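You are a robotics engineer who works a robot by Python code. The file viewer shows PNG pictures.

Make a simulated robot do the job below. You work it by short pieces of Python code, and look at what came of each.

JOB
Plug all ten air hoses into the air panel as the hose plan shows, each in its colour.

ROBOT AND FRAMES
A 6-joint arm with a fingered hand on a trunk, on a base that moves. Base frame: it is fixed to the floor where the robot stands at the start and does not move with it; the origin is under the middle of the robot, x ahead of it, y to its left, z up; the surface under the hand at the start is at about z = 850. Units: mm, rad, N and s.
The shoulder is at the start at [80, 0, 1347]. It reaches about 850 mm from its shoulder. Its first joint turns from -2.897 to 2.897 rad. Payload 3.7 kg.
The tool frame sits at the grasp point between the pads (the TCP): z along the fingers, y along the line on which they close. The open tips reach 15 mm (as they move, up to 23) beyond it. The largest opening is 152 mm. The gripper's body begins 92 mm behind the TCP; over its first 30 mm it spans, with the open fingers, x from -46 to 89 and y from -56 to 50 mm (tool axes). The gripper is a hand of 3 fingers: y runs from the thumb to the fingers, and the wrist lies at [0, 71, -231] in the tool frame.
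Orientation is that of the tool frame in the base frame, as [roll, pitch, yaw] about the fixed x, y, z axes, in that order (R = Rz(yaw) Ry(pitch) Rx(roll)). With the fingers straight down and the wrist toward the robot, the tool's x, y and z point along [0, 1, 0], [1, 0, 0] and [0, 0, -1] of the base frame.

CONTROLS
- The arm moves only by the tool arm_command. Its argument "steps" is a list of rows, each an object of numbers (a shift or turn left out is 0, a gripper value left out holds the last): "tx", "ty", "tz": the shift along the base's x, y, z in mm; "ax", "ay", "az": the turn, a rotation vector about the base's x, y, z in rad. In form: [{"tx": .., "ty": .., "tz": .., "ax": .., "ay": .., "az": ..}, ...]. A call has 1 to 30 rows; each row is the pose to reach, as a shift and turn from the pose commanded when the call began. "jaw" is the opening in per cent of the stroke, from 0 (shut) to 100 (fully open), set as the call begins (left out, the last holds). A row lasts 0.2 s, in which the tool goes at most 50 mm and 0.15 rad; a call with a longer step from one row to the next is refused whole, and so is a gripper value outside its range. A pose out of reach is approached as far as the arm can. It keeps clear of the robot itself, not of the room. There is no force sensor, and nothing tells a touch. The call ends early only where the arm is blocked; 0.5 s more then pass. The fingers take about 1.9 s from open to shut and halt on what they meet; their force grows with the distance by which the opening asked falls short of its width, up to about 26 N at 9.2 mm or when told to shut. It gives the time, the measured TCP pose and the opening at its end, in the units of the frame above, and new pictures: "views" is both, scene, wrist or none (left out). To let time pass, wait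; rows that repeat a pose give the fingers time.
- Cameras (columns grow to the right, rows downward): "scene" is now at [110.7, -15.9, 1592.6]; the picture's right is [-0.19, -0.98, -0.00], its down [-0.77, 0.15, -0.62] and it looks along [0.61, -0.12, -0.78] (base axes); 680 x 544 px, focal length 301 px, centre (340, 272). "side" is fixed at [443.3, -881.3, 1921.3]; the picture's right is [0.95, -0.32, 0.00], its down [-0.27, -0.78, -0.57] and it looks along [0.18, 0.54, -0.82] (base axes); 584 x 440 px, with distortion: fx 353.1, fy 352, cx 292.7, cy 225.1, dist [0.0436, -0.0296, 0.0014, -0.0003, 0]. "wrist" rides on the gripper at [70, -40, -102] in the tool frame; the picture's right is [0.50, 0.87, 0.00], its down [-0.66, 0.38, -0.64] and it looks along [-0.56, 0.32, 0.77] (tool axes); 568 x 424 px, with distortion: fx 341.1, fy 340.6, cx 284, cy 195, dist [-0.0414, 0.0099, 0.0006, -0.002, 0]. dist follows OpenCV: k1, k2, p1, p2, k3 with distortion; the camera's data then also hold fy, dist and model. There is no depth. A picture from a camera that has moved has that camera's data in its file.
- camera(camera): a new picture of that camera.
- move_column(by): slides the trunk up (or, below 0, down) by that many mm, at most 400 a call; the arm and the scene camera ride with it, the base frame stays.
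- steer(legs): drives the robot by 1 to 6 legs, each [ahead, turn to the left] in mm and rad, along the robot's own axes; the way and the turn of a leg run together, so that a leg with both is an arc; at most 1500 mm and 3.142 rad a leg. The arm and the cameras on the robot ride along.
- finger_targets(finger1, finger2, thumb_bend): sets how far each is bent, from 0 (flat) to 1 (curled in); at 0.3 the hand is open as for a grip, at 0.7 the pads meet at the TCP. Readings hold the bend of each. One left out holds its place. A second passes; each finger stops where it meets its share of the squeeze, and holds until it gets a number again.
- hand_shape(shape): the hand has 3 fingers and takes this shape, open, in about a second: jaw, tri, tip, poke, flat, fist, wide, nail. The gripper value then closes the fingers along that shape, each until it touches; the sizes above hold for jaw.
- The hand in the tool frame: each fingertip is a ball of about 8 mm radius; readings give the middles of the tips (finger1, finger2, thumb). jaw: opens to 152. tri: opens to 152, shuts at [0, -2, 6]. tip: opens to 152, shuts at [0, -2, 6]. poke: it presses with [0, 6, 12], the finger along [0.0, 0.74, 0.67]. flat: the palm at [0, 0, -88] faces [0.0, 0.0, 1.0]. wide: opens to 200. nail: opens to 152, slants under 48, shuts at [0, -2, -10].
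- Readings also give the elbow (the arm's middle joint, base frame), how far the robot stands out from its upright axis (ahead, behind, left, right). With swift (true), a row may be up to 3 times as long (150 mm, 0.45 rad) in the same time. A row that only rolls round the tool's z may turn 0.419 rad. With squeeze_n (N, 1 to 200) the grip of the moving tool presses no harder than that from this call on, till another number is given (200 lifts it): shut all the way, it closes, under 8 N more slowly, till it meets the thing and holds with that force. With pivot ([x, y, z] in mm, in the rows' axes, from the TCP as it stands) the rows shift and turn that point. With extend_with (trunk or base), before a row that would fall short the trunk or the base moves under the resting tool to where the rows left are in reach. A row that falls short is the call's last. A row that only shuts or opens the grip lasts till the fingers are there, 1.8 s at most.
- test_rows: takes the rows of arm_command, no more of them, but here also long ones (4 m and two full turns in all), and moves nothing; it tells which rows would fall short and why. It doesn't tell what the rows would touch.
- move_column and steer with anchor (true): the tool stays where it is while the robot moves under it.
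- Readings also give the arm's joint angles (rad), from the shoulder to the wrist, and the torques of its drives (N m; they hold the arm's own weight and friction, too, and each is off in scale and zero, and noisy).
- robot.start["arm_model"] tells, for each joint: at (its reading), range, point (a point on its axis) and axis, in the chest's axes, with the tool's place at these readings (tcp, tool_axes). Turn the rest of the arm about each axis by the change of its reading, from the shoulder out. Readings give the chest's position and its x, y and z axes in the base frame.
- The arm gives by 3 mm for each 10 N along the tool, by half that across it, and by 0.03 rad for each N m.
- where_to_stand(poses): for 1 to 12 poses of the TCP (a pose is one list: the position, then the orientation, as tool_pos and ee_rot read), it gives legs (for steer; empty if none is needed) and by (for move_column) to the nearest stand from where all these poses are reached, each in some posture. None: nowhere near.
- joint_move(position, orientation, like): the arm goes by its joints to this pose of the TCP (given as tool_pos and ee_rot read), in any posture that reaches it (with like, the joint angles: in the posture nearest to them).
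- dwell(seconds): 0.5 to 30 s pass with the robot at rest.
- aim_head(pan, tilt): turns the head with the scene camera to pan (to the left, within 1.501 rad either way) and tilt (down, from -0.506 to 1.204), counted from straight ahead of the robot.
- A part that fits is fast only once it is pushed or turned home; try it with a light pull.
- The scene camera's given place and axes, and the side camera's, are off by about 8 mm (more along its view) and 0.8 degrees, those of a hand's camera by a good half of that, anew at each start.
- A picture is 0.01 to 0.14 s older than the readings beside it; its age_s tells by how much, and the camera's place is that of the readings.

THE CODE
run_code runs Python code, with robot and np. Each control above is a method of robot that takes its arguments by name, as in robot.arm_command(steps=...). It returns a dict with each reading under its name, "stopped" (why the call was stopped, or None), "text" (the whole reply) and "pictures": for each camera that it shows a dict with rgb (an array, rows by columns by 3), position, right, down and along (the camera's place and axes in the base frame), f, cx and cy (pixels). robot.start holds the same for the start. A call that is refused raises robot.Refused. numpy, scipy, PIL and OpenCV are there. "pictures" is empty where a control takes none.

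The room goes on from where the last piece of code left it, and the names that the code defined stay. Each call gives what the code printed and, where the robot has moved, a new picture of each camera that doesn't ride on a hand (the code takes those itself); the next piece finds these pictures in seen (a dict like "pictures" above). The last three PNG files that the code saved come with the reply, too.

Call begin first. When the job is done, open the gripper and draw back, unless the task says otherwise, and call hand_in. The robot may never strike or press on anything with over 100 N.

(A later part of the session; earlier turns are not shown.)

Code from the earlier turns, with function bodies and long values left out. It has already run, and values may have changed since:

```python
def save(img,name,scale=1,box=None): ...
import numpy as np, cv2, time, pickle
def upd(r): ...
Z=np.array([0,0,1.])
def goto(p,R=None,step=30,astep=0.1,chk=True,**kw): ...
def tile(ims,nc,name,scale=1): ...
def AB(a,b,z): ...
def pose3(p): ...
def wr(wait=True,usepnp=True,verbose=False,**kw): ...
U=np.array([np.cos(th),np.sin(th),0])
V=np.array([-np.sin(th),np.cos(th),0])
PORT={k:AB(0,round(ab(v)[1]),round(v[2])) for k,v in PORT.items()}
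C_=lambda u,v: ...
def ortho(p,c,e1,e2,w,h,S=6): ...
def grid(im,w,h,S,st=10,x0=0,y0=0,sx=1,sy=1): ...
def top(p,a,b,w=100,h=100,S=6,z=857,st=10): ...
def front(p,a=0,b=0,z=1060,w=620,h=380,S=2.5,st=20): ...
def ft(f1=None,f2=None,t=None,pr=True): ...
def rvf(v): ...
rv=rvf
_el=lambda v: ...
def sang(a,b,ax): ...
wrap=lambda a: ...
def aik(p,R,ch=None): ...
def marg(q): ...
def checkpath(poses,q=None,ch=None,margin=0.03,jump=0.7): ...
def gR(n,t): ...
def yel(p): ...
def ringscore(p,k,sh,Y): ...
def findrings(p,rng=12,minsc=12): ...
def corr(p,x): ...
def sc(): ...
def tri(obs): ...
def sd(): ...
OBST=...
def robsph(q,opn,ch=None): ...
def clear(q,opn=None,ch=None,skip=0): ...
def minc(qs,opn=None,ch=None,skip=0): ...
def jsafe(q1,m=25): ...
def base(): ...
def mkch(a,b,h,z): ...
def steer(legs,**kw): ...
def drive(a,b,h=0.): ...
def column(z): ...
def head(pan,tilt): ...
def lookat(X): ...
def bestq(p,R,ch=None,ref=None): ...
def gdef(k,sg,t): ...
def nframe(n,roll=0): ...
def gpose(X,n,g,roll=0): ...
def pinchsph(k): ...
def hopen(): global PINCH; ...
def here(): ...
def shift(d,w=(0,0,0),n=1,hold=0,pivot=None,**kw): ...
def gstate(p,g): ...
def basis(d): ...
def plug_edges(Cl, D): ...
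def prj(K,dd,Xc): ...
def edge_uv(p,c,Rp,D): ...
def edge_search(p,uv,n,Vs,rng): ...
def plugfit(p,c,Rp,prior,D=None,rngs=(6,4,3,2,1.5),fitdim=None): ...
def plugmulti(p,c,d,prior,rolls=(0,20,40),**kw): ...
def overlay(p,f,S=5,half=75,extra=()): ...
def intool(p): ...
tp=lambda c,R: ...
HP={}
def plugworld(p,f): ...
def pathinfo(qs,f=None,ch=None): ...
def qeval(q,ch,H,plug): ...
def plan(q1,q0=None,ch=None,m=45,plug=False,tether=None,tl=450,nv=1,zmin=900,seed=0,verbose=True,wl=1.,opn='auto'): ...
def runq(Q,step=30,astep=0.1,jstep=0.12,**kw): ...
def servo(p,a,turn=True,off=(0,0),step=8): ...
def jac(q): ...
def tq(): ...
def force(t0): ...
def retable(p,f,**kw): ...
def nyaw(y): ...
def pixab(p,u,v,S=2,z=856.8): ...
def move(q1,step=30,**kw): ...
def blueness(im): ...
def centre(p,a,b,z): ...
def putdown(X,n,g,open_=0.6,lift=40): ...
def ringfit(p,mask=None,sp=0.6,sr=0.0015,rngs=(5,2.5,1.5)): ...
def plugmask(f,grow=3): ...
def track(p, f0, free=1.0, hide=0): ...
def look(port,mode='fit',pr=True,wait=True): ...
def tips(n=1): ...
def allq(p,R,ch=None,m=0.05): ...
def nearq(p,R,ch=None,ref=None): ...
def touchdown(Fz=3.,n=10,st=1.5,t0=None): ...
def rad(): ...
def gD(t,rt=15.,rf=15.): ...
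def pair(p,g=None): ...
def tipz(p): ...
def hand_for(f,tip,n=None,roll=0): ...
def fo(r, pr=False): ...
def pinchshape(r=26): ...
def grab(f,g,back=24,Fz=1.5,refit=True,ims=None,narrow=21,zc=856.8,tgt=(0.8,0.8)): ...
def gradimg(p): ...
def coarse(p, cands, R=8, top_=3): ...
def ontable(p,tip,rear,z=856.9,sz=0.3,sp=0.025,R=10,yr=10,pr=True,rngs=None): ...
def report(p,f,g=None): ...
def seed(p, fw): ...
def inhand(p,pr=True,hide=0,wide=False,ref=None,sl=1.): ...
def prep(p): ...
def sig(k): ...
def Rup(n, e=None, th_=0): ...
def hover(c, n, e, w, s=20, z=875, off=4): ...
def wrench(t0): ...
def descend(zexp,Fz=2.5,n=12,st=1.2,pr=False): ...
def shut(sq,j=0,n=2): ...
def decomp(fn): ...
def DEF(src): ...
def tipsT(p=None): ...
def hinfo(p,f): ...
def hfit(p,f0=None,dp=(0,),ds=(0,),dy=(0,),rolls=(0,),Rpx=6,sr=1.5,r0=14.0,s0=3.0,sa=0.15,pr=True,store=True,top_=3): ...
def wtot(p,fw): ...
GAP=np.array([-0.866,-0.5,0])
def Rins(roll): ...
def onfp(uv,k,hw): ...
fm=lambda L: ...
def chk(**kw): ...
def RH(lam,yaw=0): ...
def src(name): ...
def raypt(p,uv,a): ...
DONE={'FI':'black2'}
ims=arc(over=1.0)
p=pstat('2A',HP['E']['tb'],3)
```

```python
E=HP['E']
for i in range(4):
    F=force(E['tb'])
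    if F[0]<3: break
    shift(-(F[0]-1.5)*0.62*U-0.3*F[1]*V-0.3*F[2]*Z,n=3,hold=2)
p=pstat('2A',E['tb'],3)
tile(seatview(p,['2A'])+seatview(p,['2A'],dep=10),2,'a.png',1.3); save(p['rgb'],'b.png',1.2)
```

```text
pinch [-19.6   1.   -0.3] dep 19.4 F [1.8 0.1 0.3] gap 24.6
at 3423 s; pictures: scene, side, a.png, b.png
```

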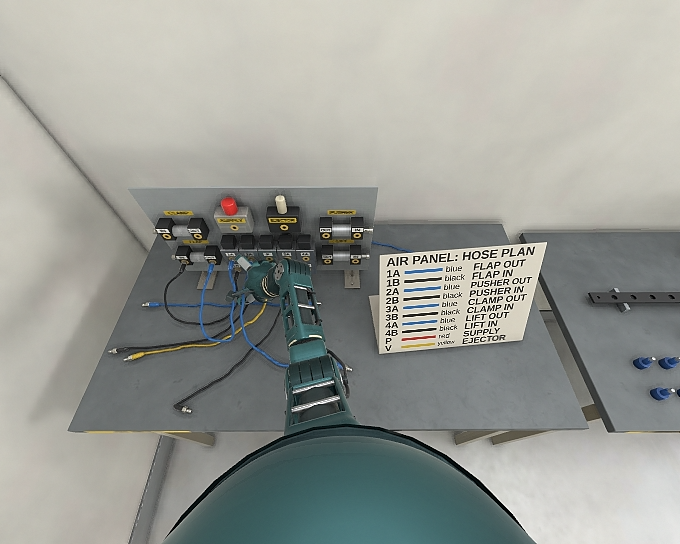

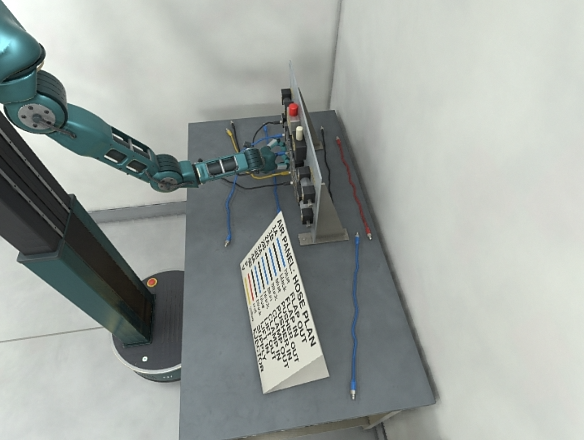

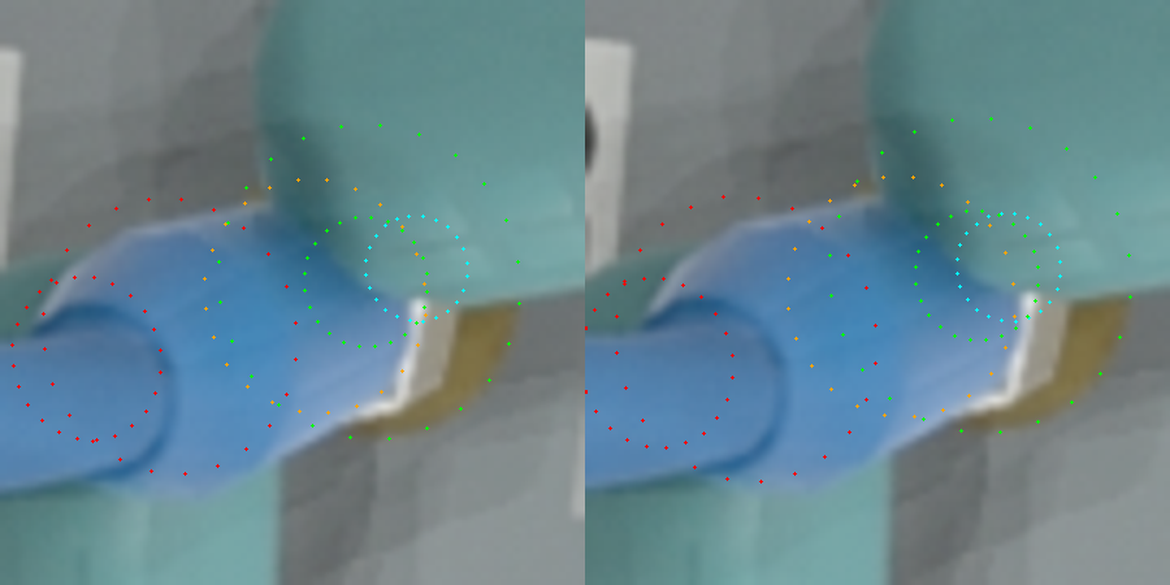

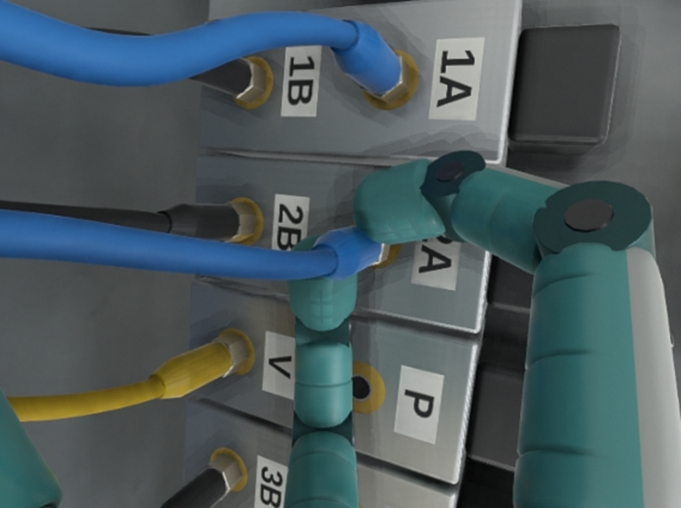

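```python
p,fs=letgo(); ims=seatview(p,['2A','1A'])+seatview(p,['2A'],dep=11)
tile(ims,3,'a.png',1.1); save(p['rgb'],'b.png',1.2)
```

```text
2A depth 5.3 yaw -0.8 pitch -5.7 score 0.69 n 62
at 3426 s; pictures: scene, side, a.png, b.png
```

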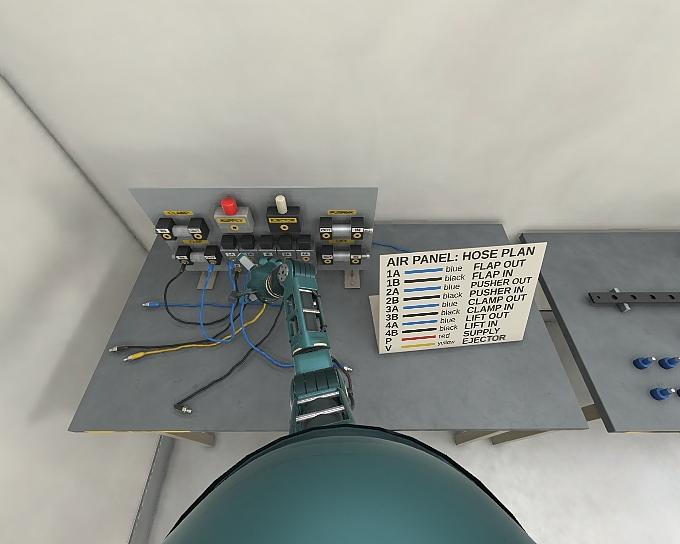

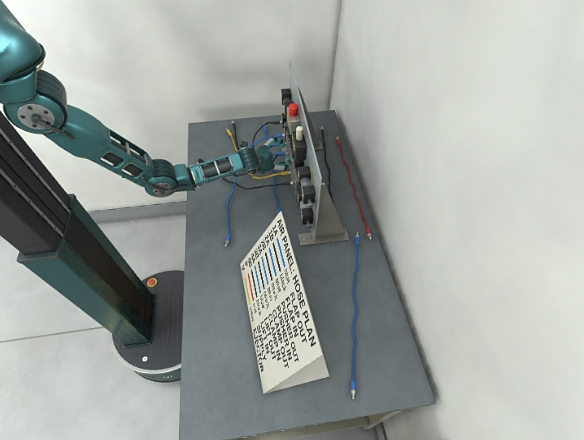

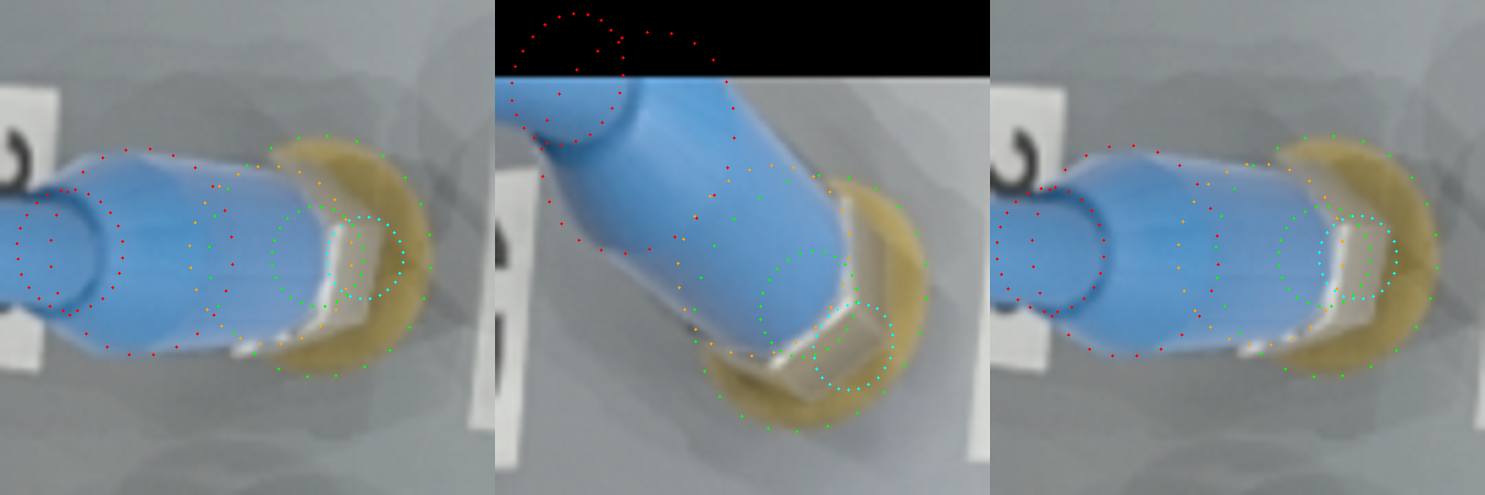

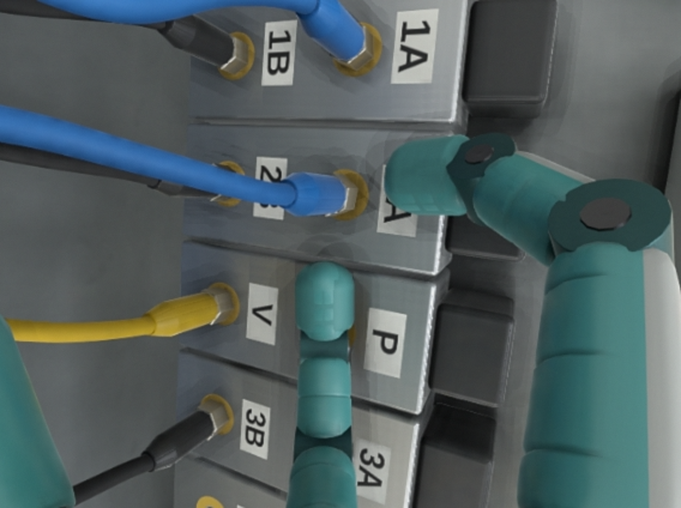

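```python
DEF('''
def repinch(dep=11,s=23.5,off=(-1.0,1.8),sq=26):
    E=HP['E']; port=E['port']; up=E['RO']@Z; m=np.array([2.7,7.0,-10.0])
    def err():
        p=wr(usepnp=False); ringfit(p,None); return ab(p['tp']+p['tR']@m)-ab(PORT[port])-np.array([-(s+14.1-dep),off[0],off[1]]),p
    e,p=err(); d=-(e[0]*U+e[1]*V+e[2]*Z)
    shift(d-up*(d@up),n=2,hold=1); shift(up*(d@up),n=4,hold=2)
    e,p=err(); print('err',e.round(1))
    if np.abs(e).max()>0.6: shift(-(e[0]*U+e[1]*V+e[2]*Z),hold=2)
    upd(robot.dwell(seconds=0.5)); E['tb']=tq()
    upd(robot.arm_command(steps=[{}],squeeze_n=sq)); ft(f1=0.85,f2=0.85)
    HP['f']['s']=s
    return pstat(port,E['tb'],3)
''')
p=repinch(); save(p['w'],'a.png',2); save(p['rgb'],'b.png',1.2)
```

```text
err [-2.2 -2.3  0.3]
{'finger1': 0.85, 'finger2': 0.85} bend [0.71, 0.7, 0.31] tips [[12.4, 6.9, -3.8], [-12.2, 6.6, -2.4], [-0.1, -104.4, -4.2]] open 96.8
pinch [-16.    2.   -4.8] dep 21.6 F [-7.7 -2.3  3.1] gap 24.7
at 3434 s; pictures: scene, side, a.png, b.png
```

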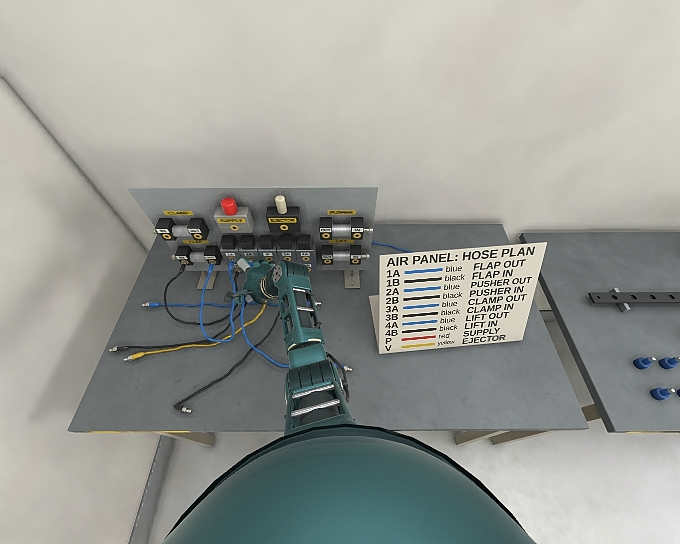

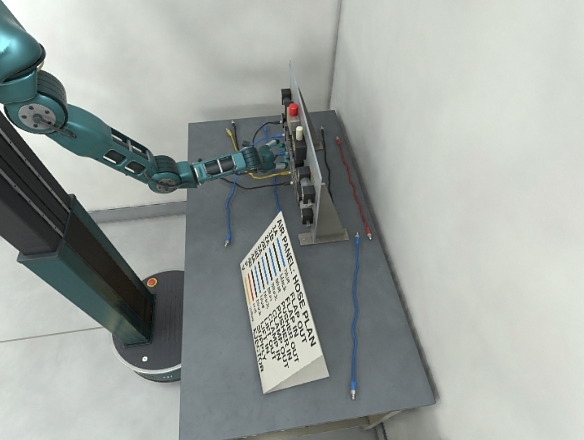

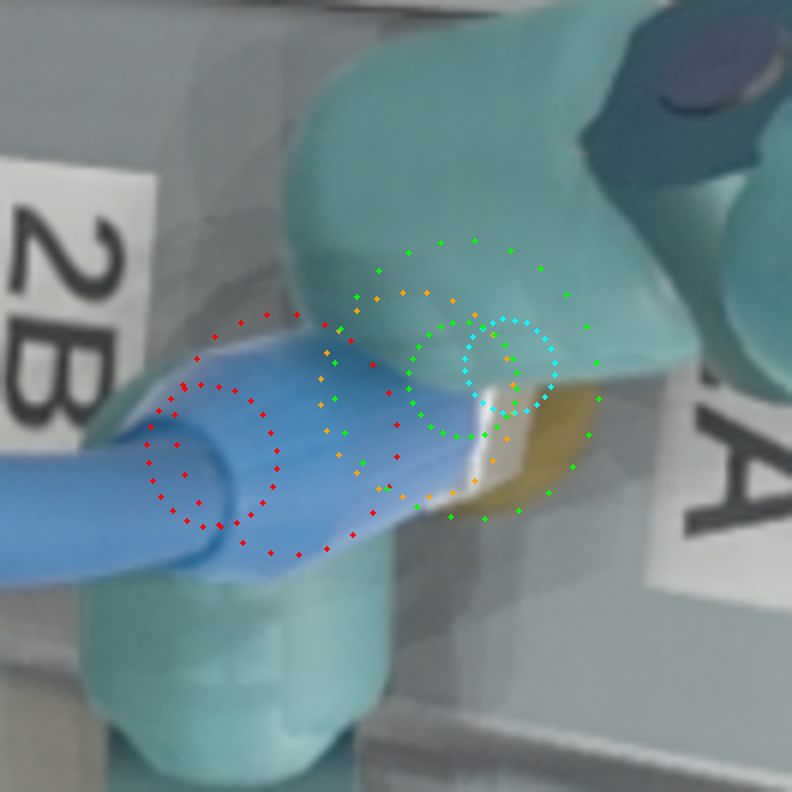

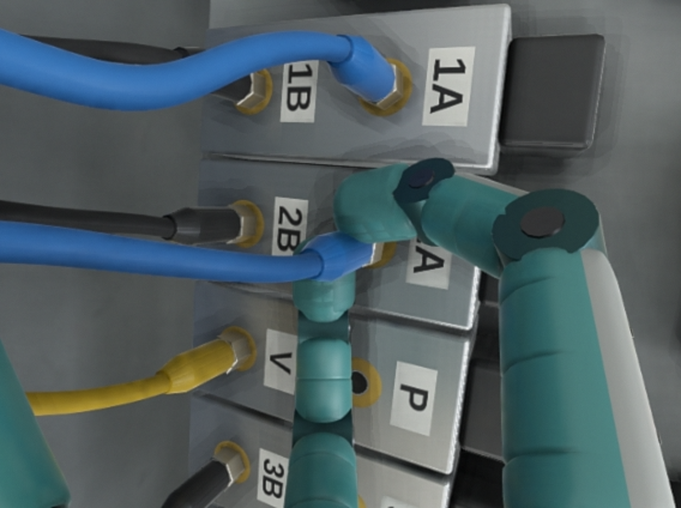

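```python
ft(f1=0.6,f2=0.6); ft(t=0.3); shift(-10*U+22*(HP['E']['RO']@Z),n=4,hold=1)
p=wr(usepnp=False); ringfit(p,None); tile(seatview(p,['2A'])+seatview(p,['2A'],dep=11),2,'a.png',1.1)
T=np.array([(22,12.7,6),(-22,12.7,6),(0,-25.5,6.)])
for ro in (-45,-30,-17,0,15,30):
  for yw in (0,10):
    R=Rch(ro,3,yw); P=PORT['2A']-28*U; q=bestq(P,R)
    print(ro,yw,plugclr(P,R,T),None if q is None else round(qm(q),2),'gap dir',np.round([(R@GAP)@V,(R@GAP)[2]],2),'thumb',np.round([-R[:,1]@V,-R[2,1]],2))
src('cpush'); src('cfinish')
```

```text
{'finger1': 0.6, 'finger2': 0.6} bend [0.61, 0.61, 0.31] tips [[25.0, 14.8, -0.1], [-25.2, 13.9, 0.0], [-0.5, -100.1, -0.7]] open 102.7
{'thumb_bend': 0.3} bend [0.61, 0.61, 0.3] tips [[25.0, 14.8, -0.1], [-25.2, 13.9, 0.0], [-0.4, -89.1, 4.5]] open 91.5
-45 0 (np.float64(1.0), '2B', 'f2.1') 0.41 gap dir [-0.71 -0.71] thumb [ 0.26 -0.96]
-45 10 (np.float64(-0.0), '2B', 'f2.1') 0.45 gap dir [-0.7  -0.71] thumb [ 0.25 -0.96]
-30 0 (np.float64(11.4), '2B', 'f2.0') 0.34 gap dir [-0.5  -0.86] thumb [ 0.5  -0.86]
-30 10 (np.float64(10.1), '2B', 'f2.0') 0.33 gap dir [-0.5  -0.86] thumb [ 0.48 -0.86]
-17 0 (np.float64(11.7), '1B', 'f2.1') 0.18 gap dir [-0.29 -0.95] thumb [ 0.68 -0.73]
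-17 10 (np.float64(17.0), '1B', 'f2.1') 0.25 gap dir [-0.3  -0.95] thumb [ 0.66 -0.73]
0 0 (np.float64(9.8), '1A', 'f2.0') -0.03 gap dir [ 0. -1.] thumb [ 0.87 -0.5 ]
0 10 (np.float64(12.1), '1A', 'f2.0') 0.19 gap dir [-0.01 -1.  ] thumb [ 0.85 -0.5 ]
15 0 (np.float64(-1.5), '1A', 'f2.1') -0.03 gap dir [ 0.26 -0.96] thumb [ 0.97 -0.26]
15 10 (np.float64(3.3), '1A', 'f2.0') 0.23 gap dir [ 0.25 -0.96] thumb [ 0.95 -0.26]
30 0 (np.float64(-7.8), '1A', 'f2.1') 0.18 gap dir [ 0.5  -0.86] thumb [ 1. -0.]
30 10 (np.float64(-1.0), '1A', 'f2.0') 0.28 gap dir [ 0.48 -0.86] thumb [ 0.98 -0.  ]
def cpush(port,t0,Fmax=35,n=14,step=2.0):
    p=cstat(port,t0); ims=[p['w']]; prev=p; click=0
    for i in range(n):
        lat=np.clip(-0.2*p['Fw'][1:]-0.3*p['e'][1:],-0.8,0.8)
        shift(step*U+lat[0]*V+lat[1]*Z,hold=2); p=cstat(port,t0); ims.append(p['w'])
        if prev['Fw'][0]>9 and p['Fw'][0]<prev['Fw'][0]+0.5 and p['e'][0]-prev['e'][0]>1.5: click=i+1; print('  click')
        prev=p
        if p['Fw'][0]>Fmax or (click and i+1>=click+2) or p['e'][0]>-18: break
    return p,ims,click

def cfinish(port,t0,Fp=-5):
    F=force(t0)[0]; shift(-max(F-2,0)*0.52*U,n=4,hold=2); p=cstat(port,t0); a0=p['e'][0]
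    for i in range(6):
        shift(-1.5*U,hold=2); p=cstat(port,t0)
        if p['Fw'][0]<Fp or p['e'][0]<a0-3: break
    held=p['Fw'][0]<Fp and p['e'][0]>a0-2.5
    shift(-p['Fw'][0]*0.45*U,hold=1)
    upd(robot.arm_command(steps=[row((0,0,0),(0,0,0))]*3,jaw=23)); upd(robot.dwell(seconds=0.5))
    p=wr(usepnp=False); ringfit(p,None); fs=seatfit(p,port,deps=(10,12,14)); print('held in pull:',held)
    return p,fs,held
at 3439 s; pictures: scene, side, a.png
```

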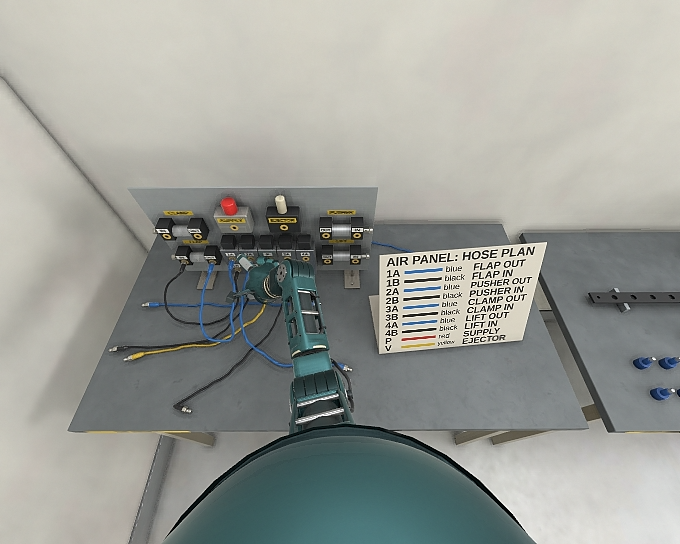

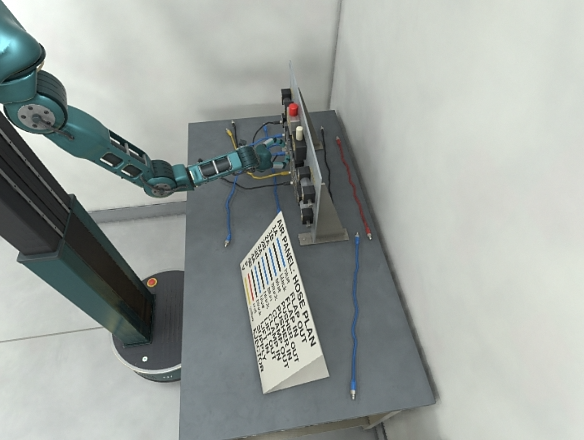

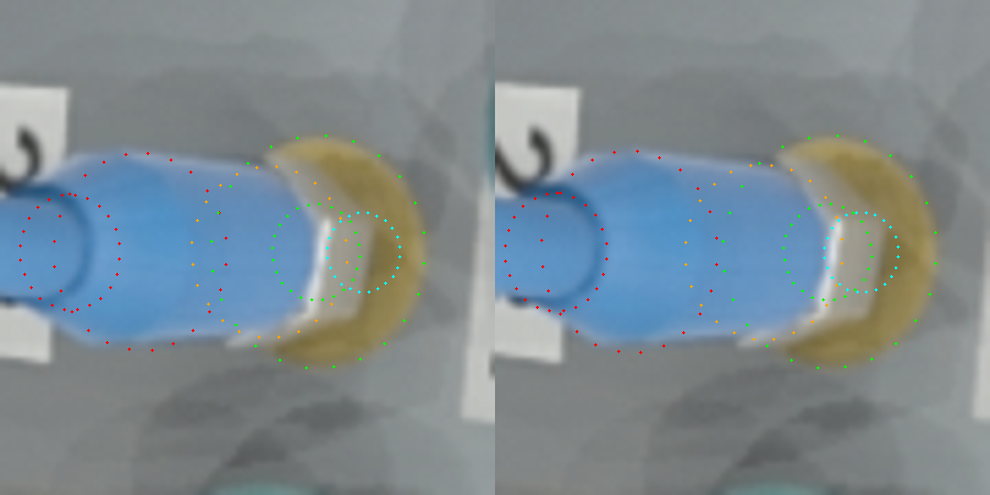

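```python
shift(-20*U+45*Z-15*V,n=5)
goto(AB(-110,45,1115),rv(U*np.radians(20))@RH(60),step=14,astep=0.06)
save(wr(usepnp=False)['rgb'],'a.png',1.0)
p=chuckon('2A',-20,3,5); save(p['rgb'],'b.png',1.3)
```

```text
err [ 0.4  1.4 -0.4]
err [-0.1  0.   0.3] rings 243
at 3458 s; pictures: scene, side, a.png, b.png
```

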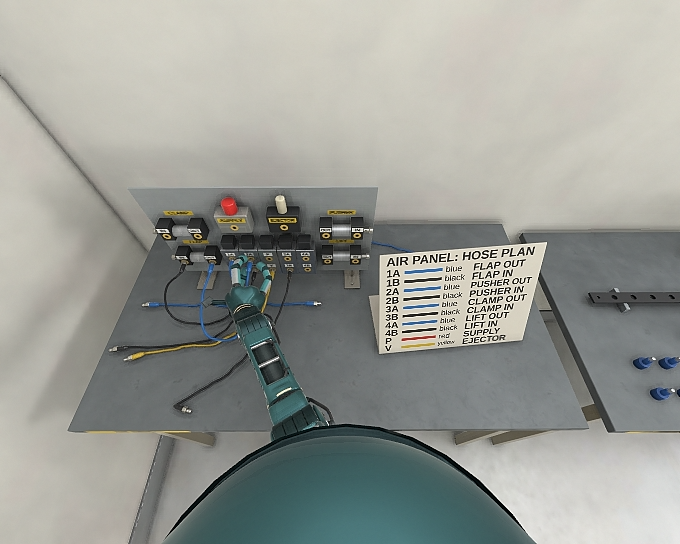

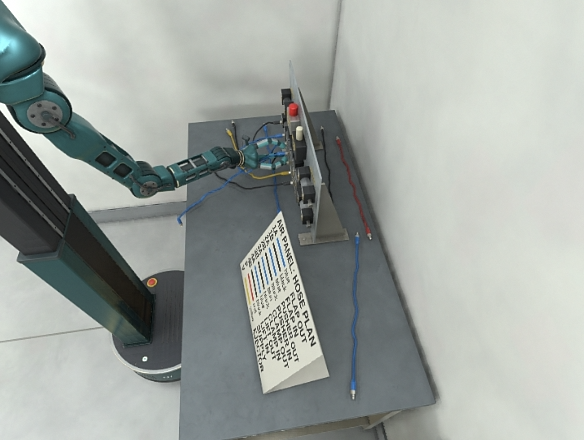

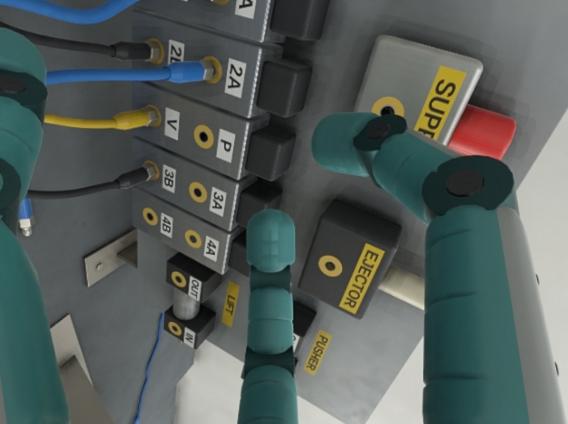

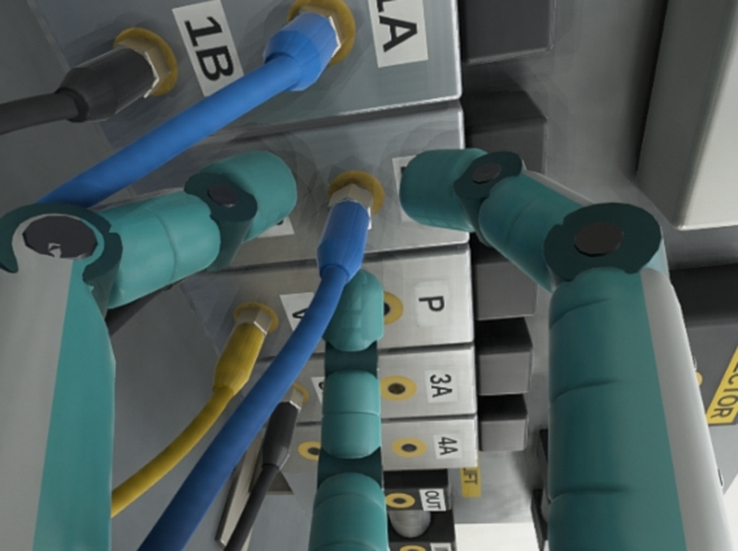

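```python
p,ims,click,held=chuckpush('2A'); tile(ims[-4:]+seatview(p,['2A'],S=4),5,'a.png',0.8); save(p['rgb'],'b.png',1.2)
```

```text
opening 7.5 [[10.9, 5.7, 6.1], [-11.7, 6.0, 5.9], [-0.7, -11.5, 5.2]]
opening 8.1 [[10.7, 6.4, 4.6], [-10.5, 6.4, 6.6], [0.2, -11.1, 5.7]]
tcp [-27.4   0.1  -0.2] F [-1.6 -0.1  1.9] r [12.5 12.3 11.1] z [5. 7. 6.]
tcp [-27.    0.   -0.4] F [1.9 0.  1.5] r [12.5 12.3 11.1] z [5. 7. 6.]
tcp [-26.8   0.   -0.4] F [5.9 0.4 1. ] r [12.5 12.3 11.1] z [5. 7. 6.]
tcp [-26.6  -0.1  -0.6] F [9.9 0.4 0.3] r [12.5 12.3 11.1] z [5. 7. 6.]
tcp [-26.1  -0.   -0.9] F [14.2  0.4 -1. ] r [12.5 11.4 11.1] z [5. 5. 6.]
tcp [-25.8  -0.1  -0.7] F [15.3  0.2  0.1] r [12.5 11.4 11.1] z [5. 5. 6.]
tcp [-24.6  -0.3   0.3] F [18.3  0.4 -1.7] r [ 9.8 10.5 10. ] z [4. 5. 5.]
tcp [-24.5  -0.4   0.3] F [22.1  0.7 -2.4] r [ 9.8 10.5 10. ] z [4. 5. 5.]
tcp [-24.4  -0.4   0.3] F [27.3  2.9 -3.7] r [ 9.7 10.5 10. ] z [3. 5. 5.]
tcp [-24.3  -0.5   0.4] F [30.4  1.1 -2.4] r [ 9.7 10.5 10. ] z [3. 5. 5.]
tcp [-24.3  -0.6   0.4] F [34.5  1.  -3.2] r [ 9.7 10.5 10. ] z [3. 5. 5.]
tcp [-24.2  -0.5   0.4] F [36.7  1.2 -2.3] r [ 9.7 10.5 10. ] z [3. 5. 5.]
tcp [-24.6  -0.3   0.4] F [2.9 0.8 3.8] r [ 8.2 10.5 10. ] z [5. 5. 5.]
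tcp [-24.7  -0.3   0.5] F [ 0.5 -0.   5. ] r [ 8.2 10.5 10. ] z [5. 5. 5.]
tcp [-24.9  -0.2   0.5] F [-2.6  0.3  4. ] r [ 8.2 10.5 10. ] z [5. 5. 5.]
tcp [-25.   -0.2   0.5] F [-5.2  0.6  4.2] r [ 8.2 10.5 10. ] z [5. 5. 5.]
2A depth 5.0 yaw -6.0 pitch -3.7 score 0.60 n 67
held in pull: True
at 3484 s; pictures: scene, side, a.png, b.png
```

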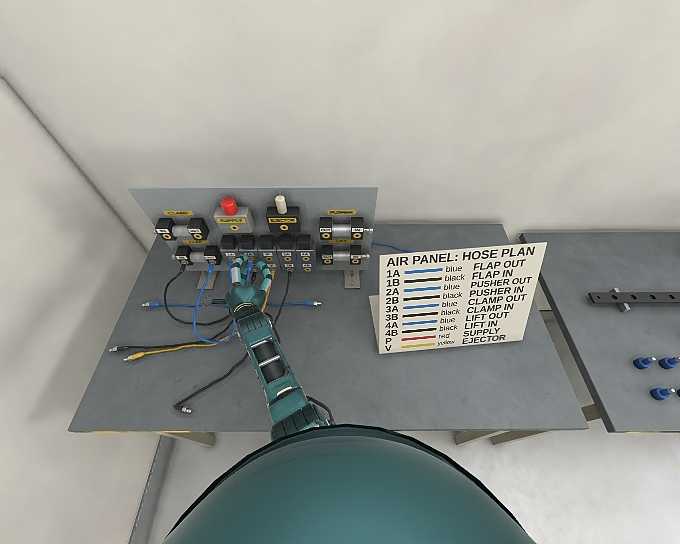

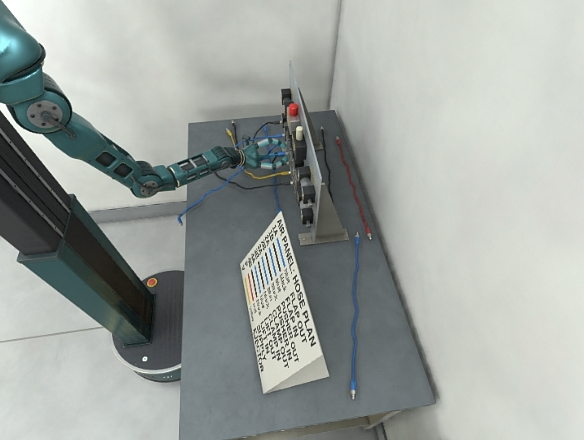

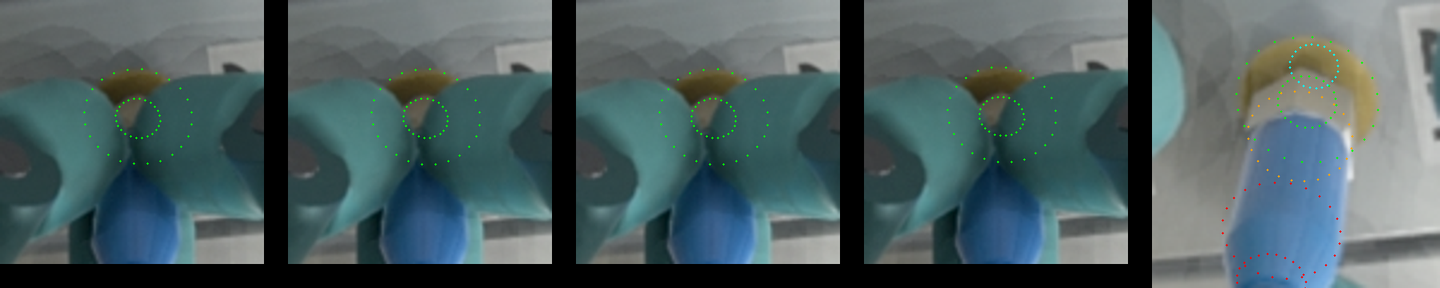

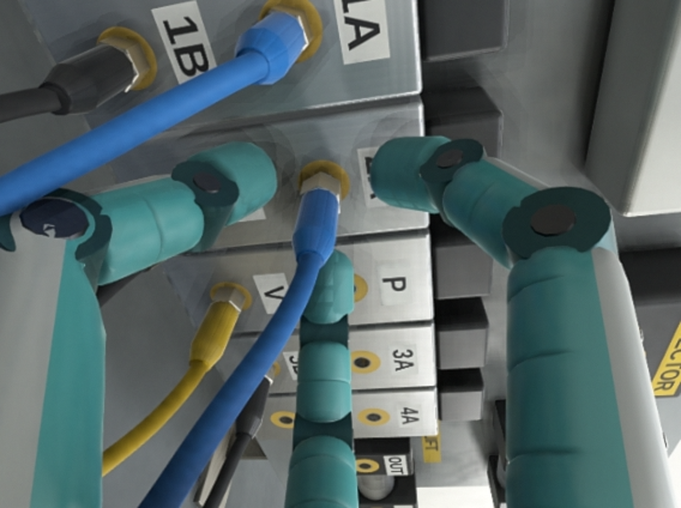

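```python
DEF('''
def cwiggle(port,t0,F0=22,amps=(1.5,3.0)):
    p=cstat(port,t0)
    for i in range(8):
        if p['Fw'][0]>F0-2: break
        shift(min(4,(F0-p['Fw'][0])*0.5)*U,n=2,hold=2); prev=p; p=cstat(port,t0)
        if prev['Fw'][0]>9 and p['e'][0]-prev['e'][0]>2.8: print('  click'); return p,1
    a0=p['e'][0]; off=np.zeros(3)
    for A in amps:
        for d in (-Z,V,Z,-V):
            shift(A*d-off,n=2,hold=2); off=A*d; p=cstat(port,t0)
            if p['e'][0]-a0>2.2:
                print('  click at',pan(off) if False else (off@V,off[2])); shift(-off*0.5+2.5*U,hold=2); return cstat(port,t0),1
    shift(-off,hold=2); return cstat(port,t0),0
''')
shift(-1.5*U,hold=2); upd(robot.dwell(seconds=0.5)); t0=tq(); shut(10); shut(26)
p,click=cwiggle('2A',t0)
p,fs,held=cfinish('2A',t0); tile(seatview(p,['2A']),1,'a.png',1.3); save(p['rgb'],'b.png',1.2)
```

```text
opening 7.1 [[9.4, 5.7, 5.8], [-12.0, 6.9, 6.0], [0.4, -11.7, 7.0]]
opening 7.7 [[9.4, 5.7, 5.8], [-12.0, 6.9, 6.0], [0.2, -13.1, 5.2]]
tcp [-26.5   0.4   1.6] F [-2.1 -2.   1.3] r [11.  13.8 13.1] z [6. 6. 5.]
tcp [-25.8   0.6   1.6] F [ 5.  -1.6  0.8] r [ 8.9 14.2 11. ] z [5. 7. 6.]
tcp [-25.6   0.6   1.5] F [11.5 -2.6  0.3] r [ 8.9 13.  11. ] z [5. 4. 6.]
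tcp [-24.9   0.7   1.2] F [18.9 -0.9 -1.1] r [ 8.9 13.6 11. ] z [5. 5. 6.]
tcp [-24.8   0.6   1.2] F [21.3 -2.  -1.8] r [ 8.9 12.5 11. ] z [5. 5. 6.]
tcp [-20.9   0.7   1.4] F [15.3 -1.8 -3.4] r [ 8.2 12.1 11.1] z [5. 5. 5.]
  click at (np.float64(0.0), np.float64(-1.5))
tcp [-20.9   0.7   1.4] F [20.4 -2.2 -2.5] r [ 8.2 11.6 11.1] z [5. 4. 5.]
tcp [-21.4   0.5   1.6] F [ 3.8 -1.8 -0.7] r [ 8.2 11.9 10.5] z [5. 5. 5.]
tcp [-21.6   0.5   1.7] F [-0.3 -2.5  0.2] r [ 8.2 11.9 10.5] z [5. 5. 5.]
tcp [-21.7   0.5   1.7] F [-2.6 -2.7  0.7] r [ 8.2 11.9 10.5] z [5. 5. 5.]
tcp [-21.8   0.5   1.8] F [-4.7 -2.8  1. ] r [ 8.2 11.9 10.5] z [5. 5. 5.]
tcp [-22.    0.6   1.9] F [-8.5 -2.9  1.3] r [ 8.2 11.9 10.5] z [5. 5. 5.]
2A depth 15.1 yaw 4.3 pitch 0.7 score 0.49 n 70
held in pull: True
at 3506 s; pictures: scene, side, a.png, b.png
```

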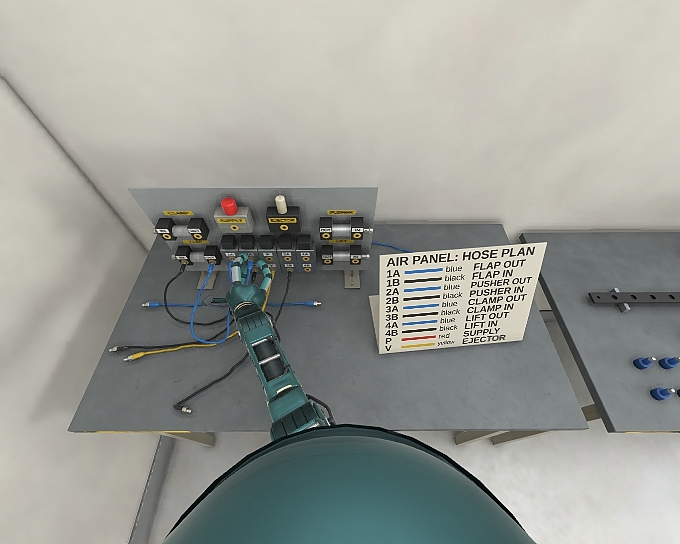

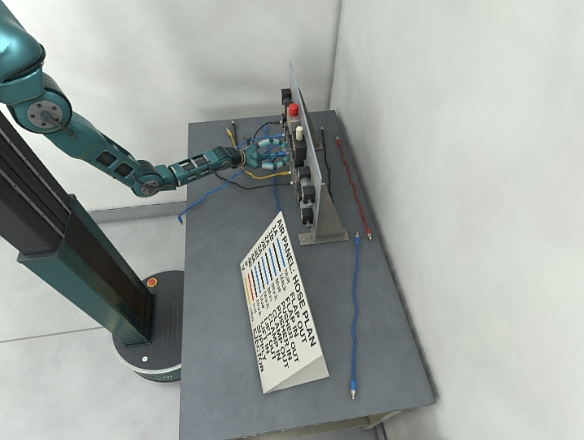

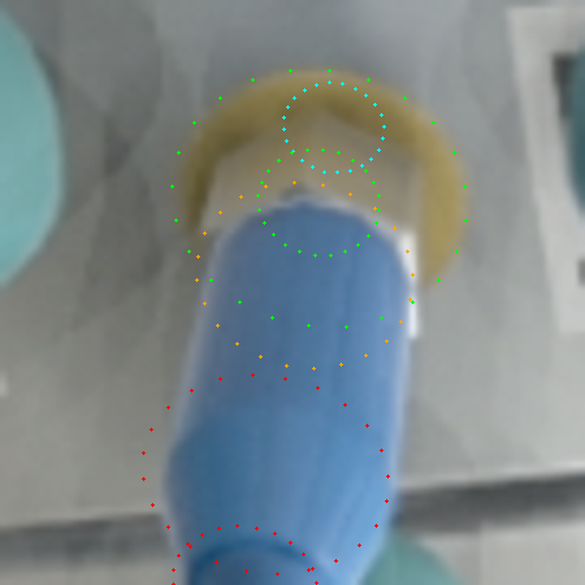

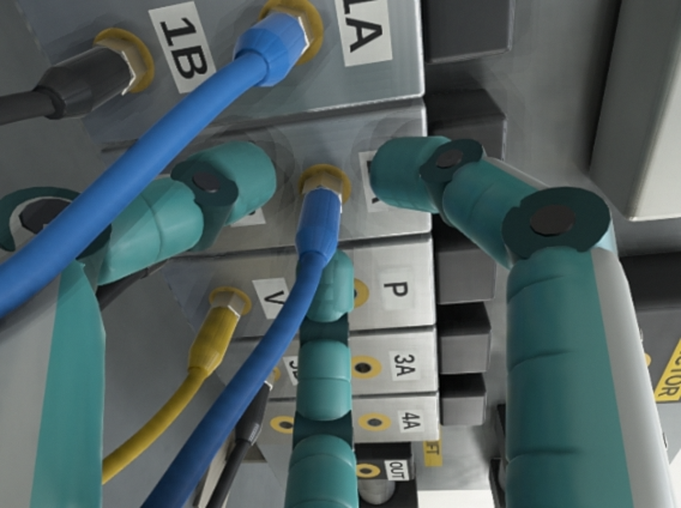

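```python
DONE['2A']=1
shift(-30*U,n=4,hold=1); ims=[wr(usepnp=False)['rgb']]
turn(U*np.radians(-22),np.zeros(3),n=5,hold=1,d=8*Z-6*V); ims.append(wr(usepnp=False)['rgb'])
shift(25*Z-10*U,n=4,hold=1); ims.append(wr(usepnp=False)['rgb'])
tile(ims,3,'a.png',0.9); zoomside()
```

```text
at 3514 s; pictures: scene, side, a.png, z.png
```

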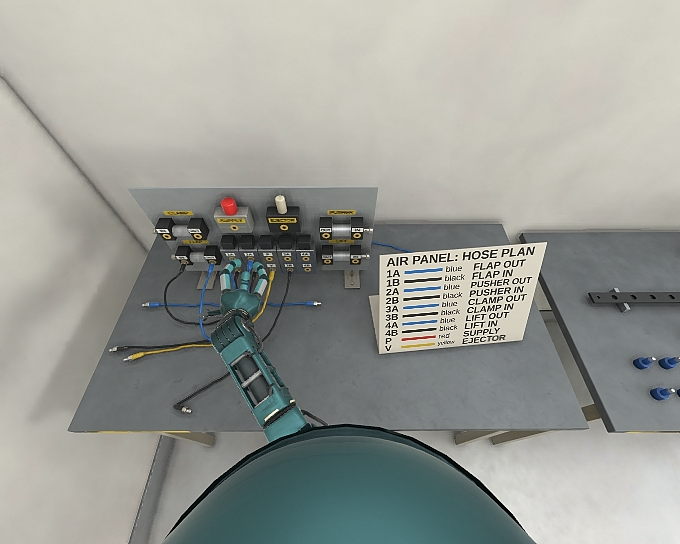

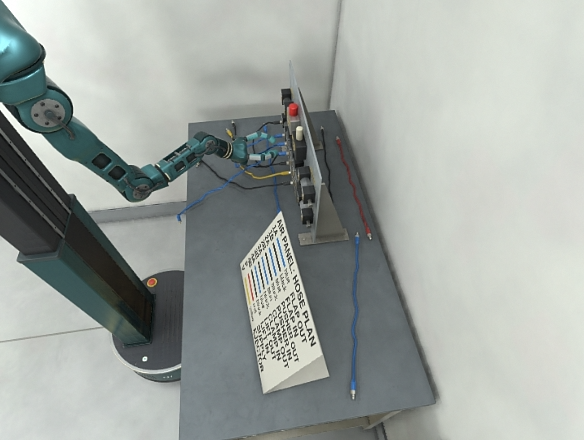

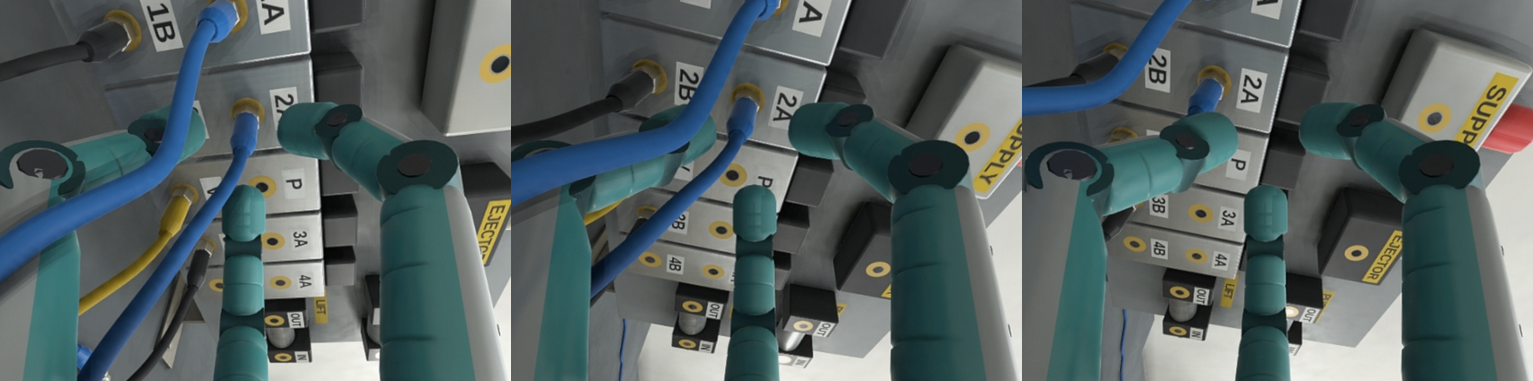

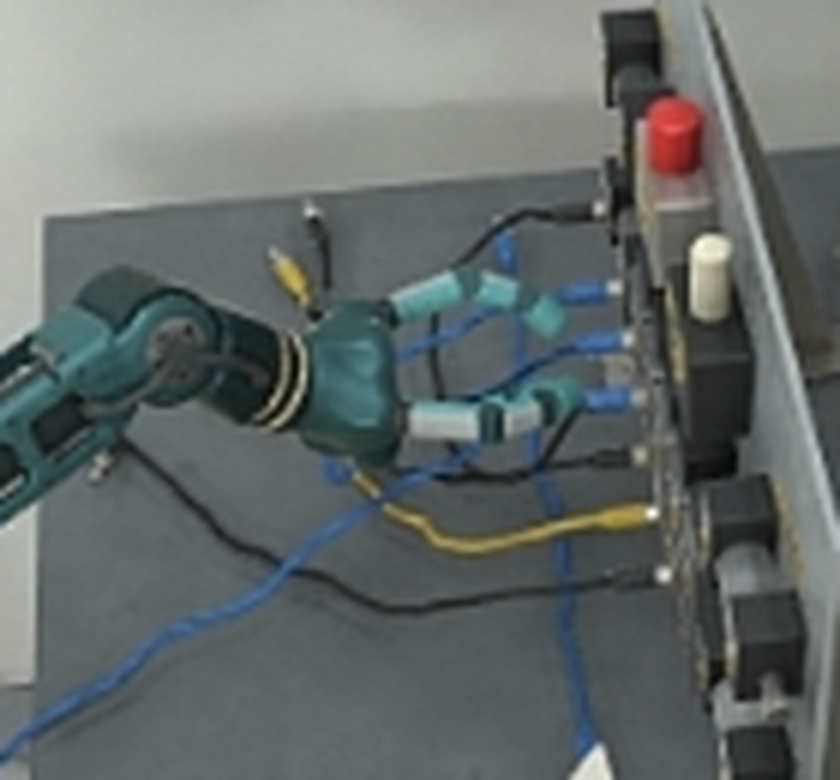

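```python
shift(30*Z,n=4,hold=1); ims=[wr(usepnp=False)['rgb']]
shift(40*Z-10*U,n=5,hold=1); ims.append(wr(usepnp=False)['rgb'])
tile(ims,2,'a.png',0.9); zoomside()
```

```text
at 3519 s; pictures: scene, side, a.png, z.png
```

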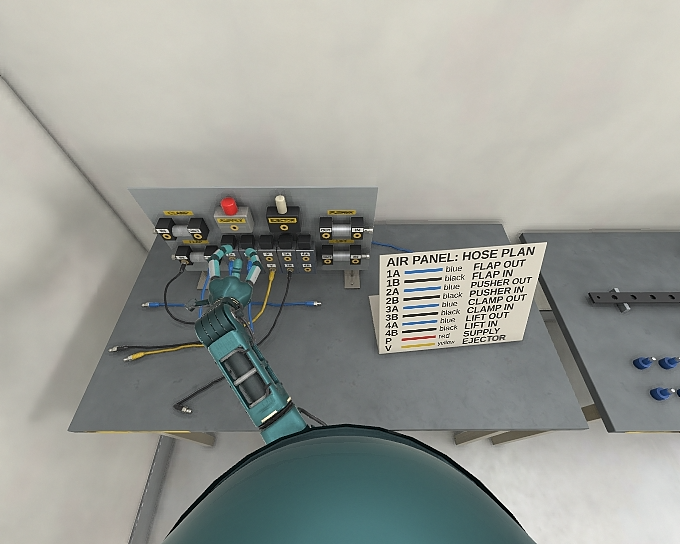

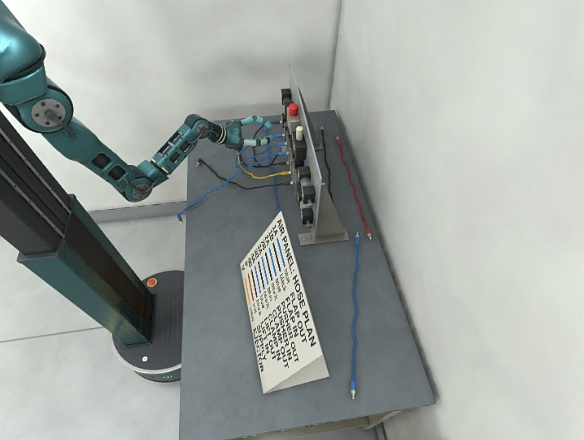

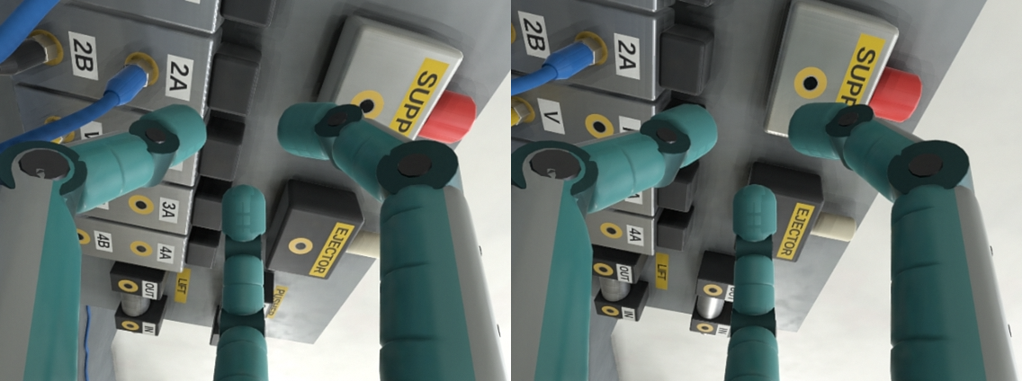

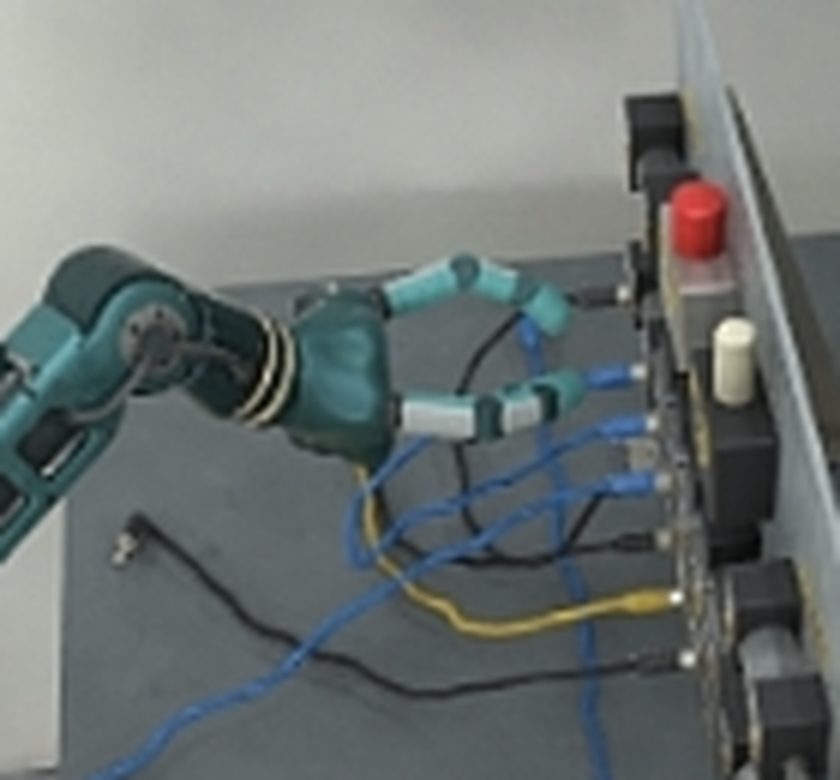

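```python
shift(-60*U,n=3); shape('nail',24)
print({k:np.round(v,0).tolist() if not isinstance(v,(int,float)) else v for k,v in OBST.items()} if isinstance(OBST,dict) else OBST)
DEF('''
def picksearch(tip,rear,As,Bs,Zs=(1467,1420,1370),Hs=(0,),gs='AB',top_=6):
    out=[]
    for g in gs:
        ps=pickposes(tip,rear,g,26)
        for a0 in As:
            for b0 in Bs:
                for h in Hs:
                    for z0 in Zs:
                        ch=mkch(a0,b0,h,z0); qs=[bestq(X,R,ch) for X,R in ps]
                        if any(q is None for q in qs): continue
                        c=clear(qs[1],24,ch); c.pop('table'); k=min(c,key=c.get)
                        out.append((round(float(min(min(qm(q) for q in qs),0.2)*100+min(c[k],20)),1),g,a0,b0,h,z0,round(float(min(qm(q) for q in qs)),2),k,round(float(c[k]))))
    out.sort(reverse=True)
    for o in out[:top_]: print(o)
    if not out: print('none')
''')
print('black4 L'); picksearch((197,365),(194,312),(-450,-500),(100,150,200),Hs=(0,0.3))
print('red L'); picksearch((252,288),(252,235),(-450,-500),(100,150,200),Hs=(0,0.3))
print('red R'); picksearch((252,-277),(252,-224),(-450,-500),(-300,-400,-500,-600),Hs=(0,0.3))
print('blue4 R'); picksearch((62,-778),(75,-727),(-450,-500,-560),(-400,-500,-600,-700,-800))
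print('blue4 L'); picksearch((212,-238),(200,-290),(-450,-500,-560),(-400,-500,-600,-700))
```

```text
{'table': [[-418, -822, 790], [285, 475, 850]], 'panel': [[0, -300, 900], [48, 300, 1180]], 'plate': [[10, -292, 900], [48, 292, 1232]], 'gusL': [[45, 230, 850], [110, 250, 1150]], 'gusR': [[45, -250, 850], [110, -230, 1150]], 'gusL2': [[45, 230, 850], [170, 250, 980]], 'gusR2': [[45, -250, 850], [170, -230, 980]], 'wall': [[298, -2000, 0], [500, 2000, 2500]], 'wallL': [[-2000, 600, 0], [500, 900, 2500]], 'table2': [[-440, -2000, 790], [300, -860, 900]]}
black4 L
none
red L
none
red R
none
blue4 R
(40.0, 'B', -450, -800, 0, 1420, 0.22, 'card', 31)
(40.0, 'A', -450, -800, 0, 1467, 0.37, 'card', 25)
(40.0, 'A', -450, -800, 0, 1420, 0.51, 'card', 24)
(40.0, 'A', -450, -800, 0, 1370, 0.59, 'card', 23)
(40.0, 'A', -500, -800, 0, 1420, 0.33, 'card', 25)
(40.0, 'A', -500, -800, 0, 1370, 0.47, 'card', 23)
blue4 L
none
at 3524 s; pictures: scene, side
```

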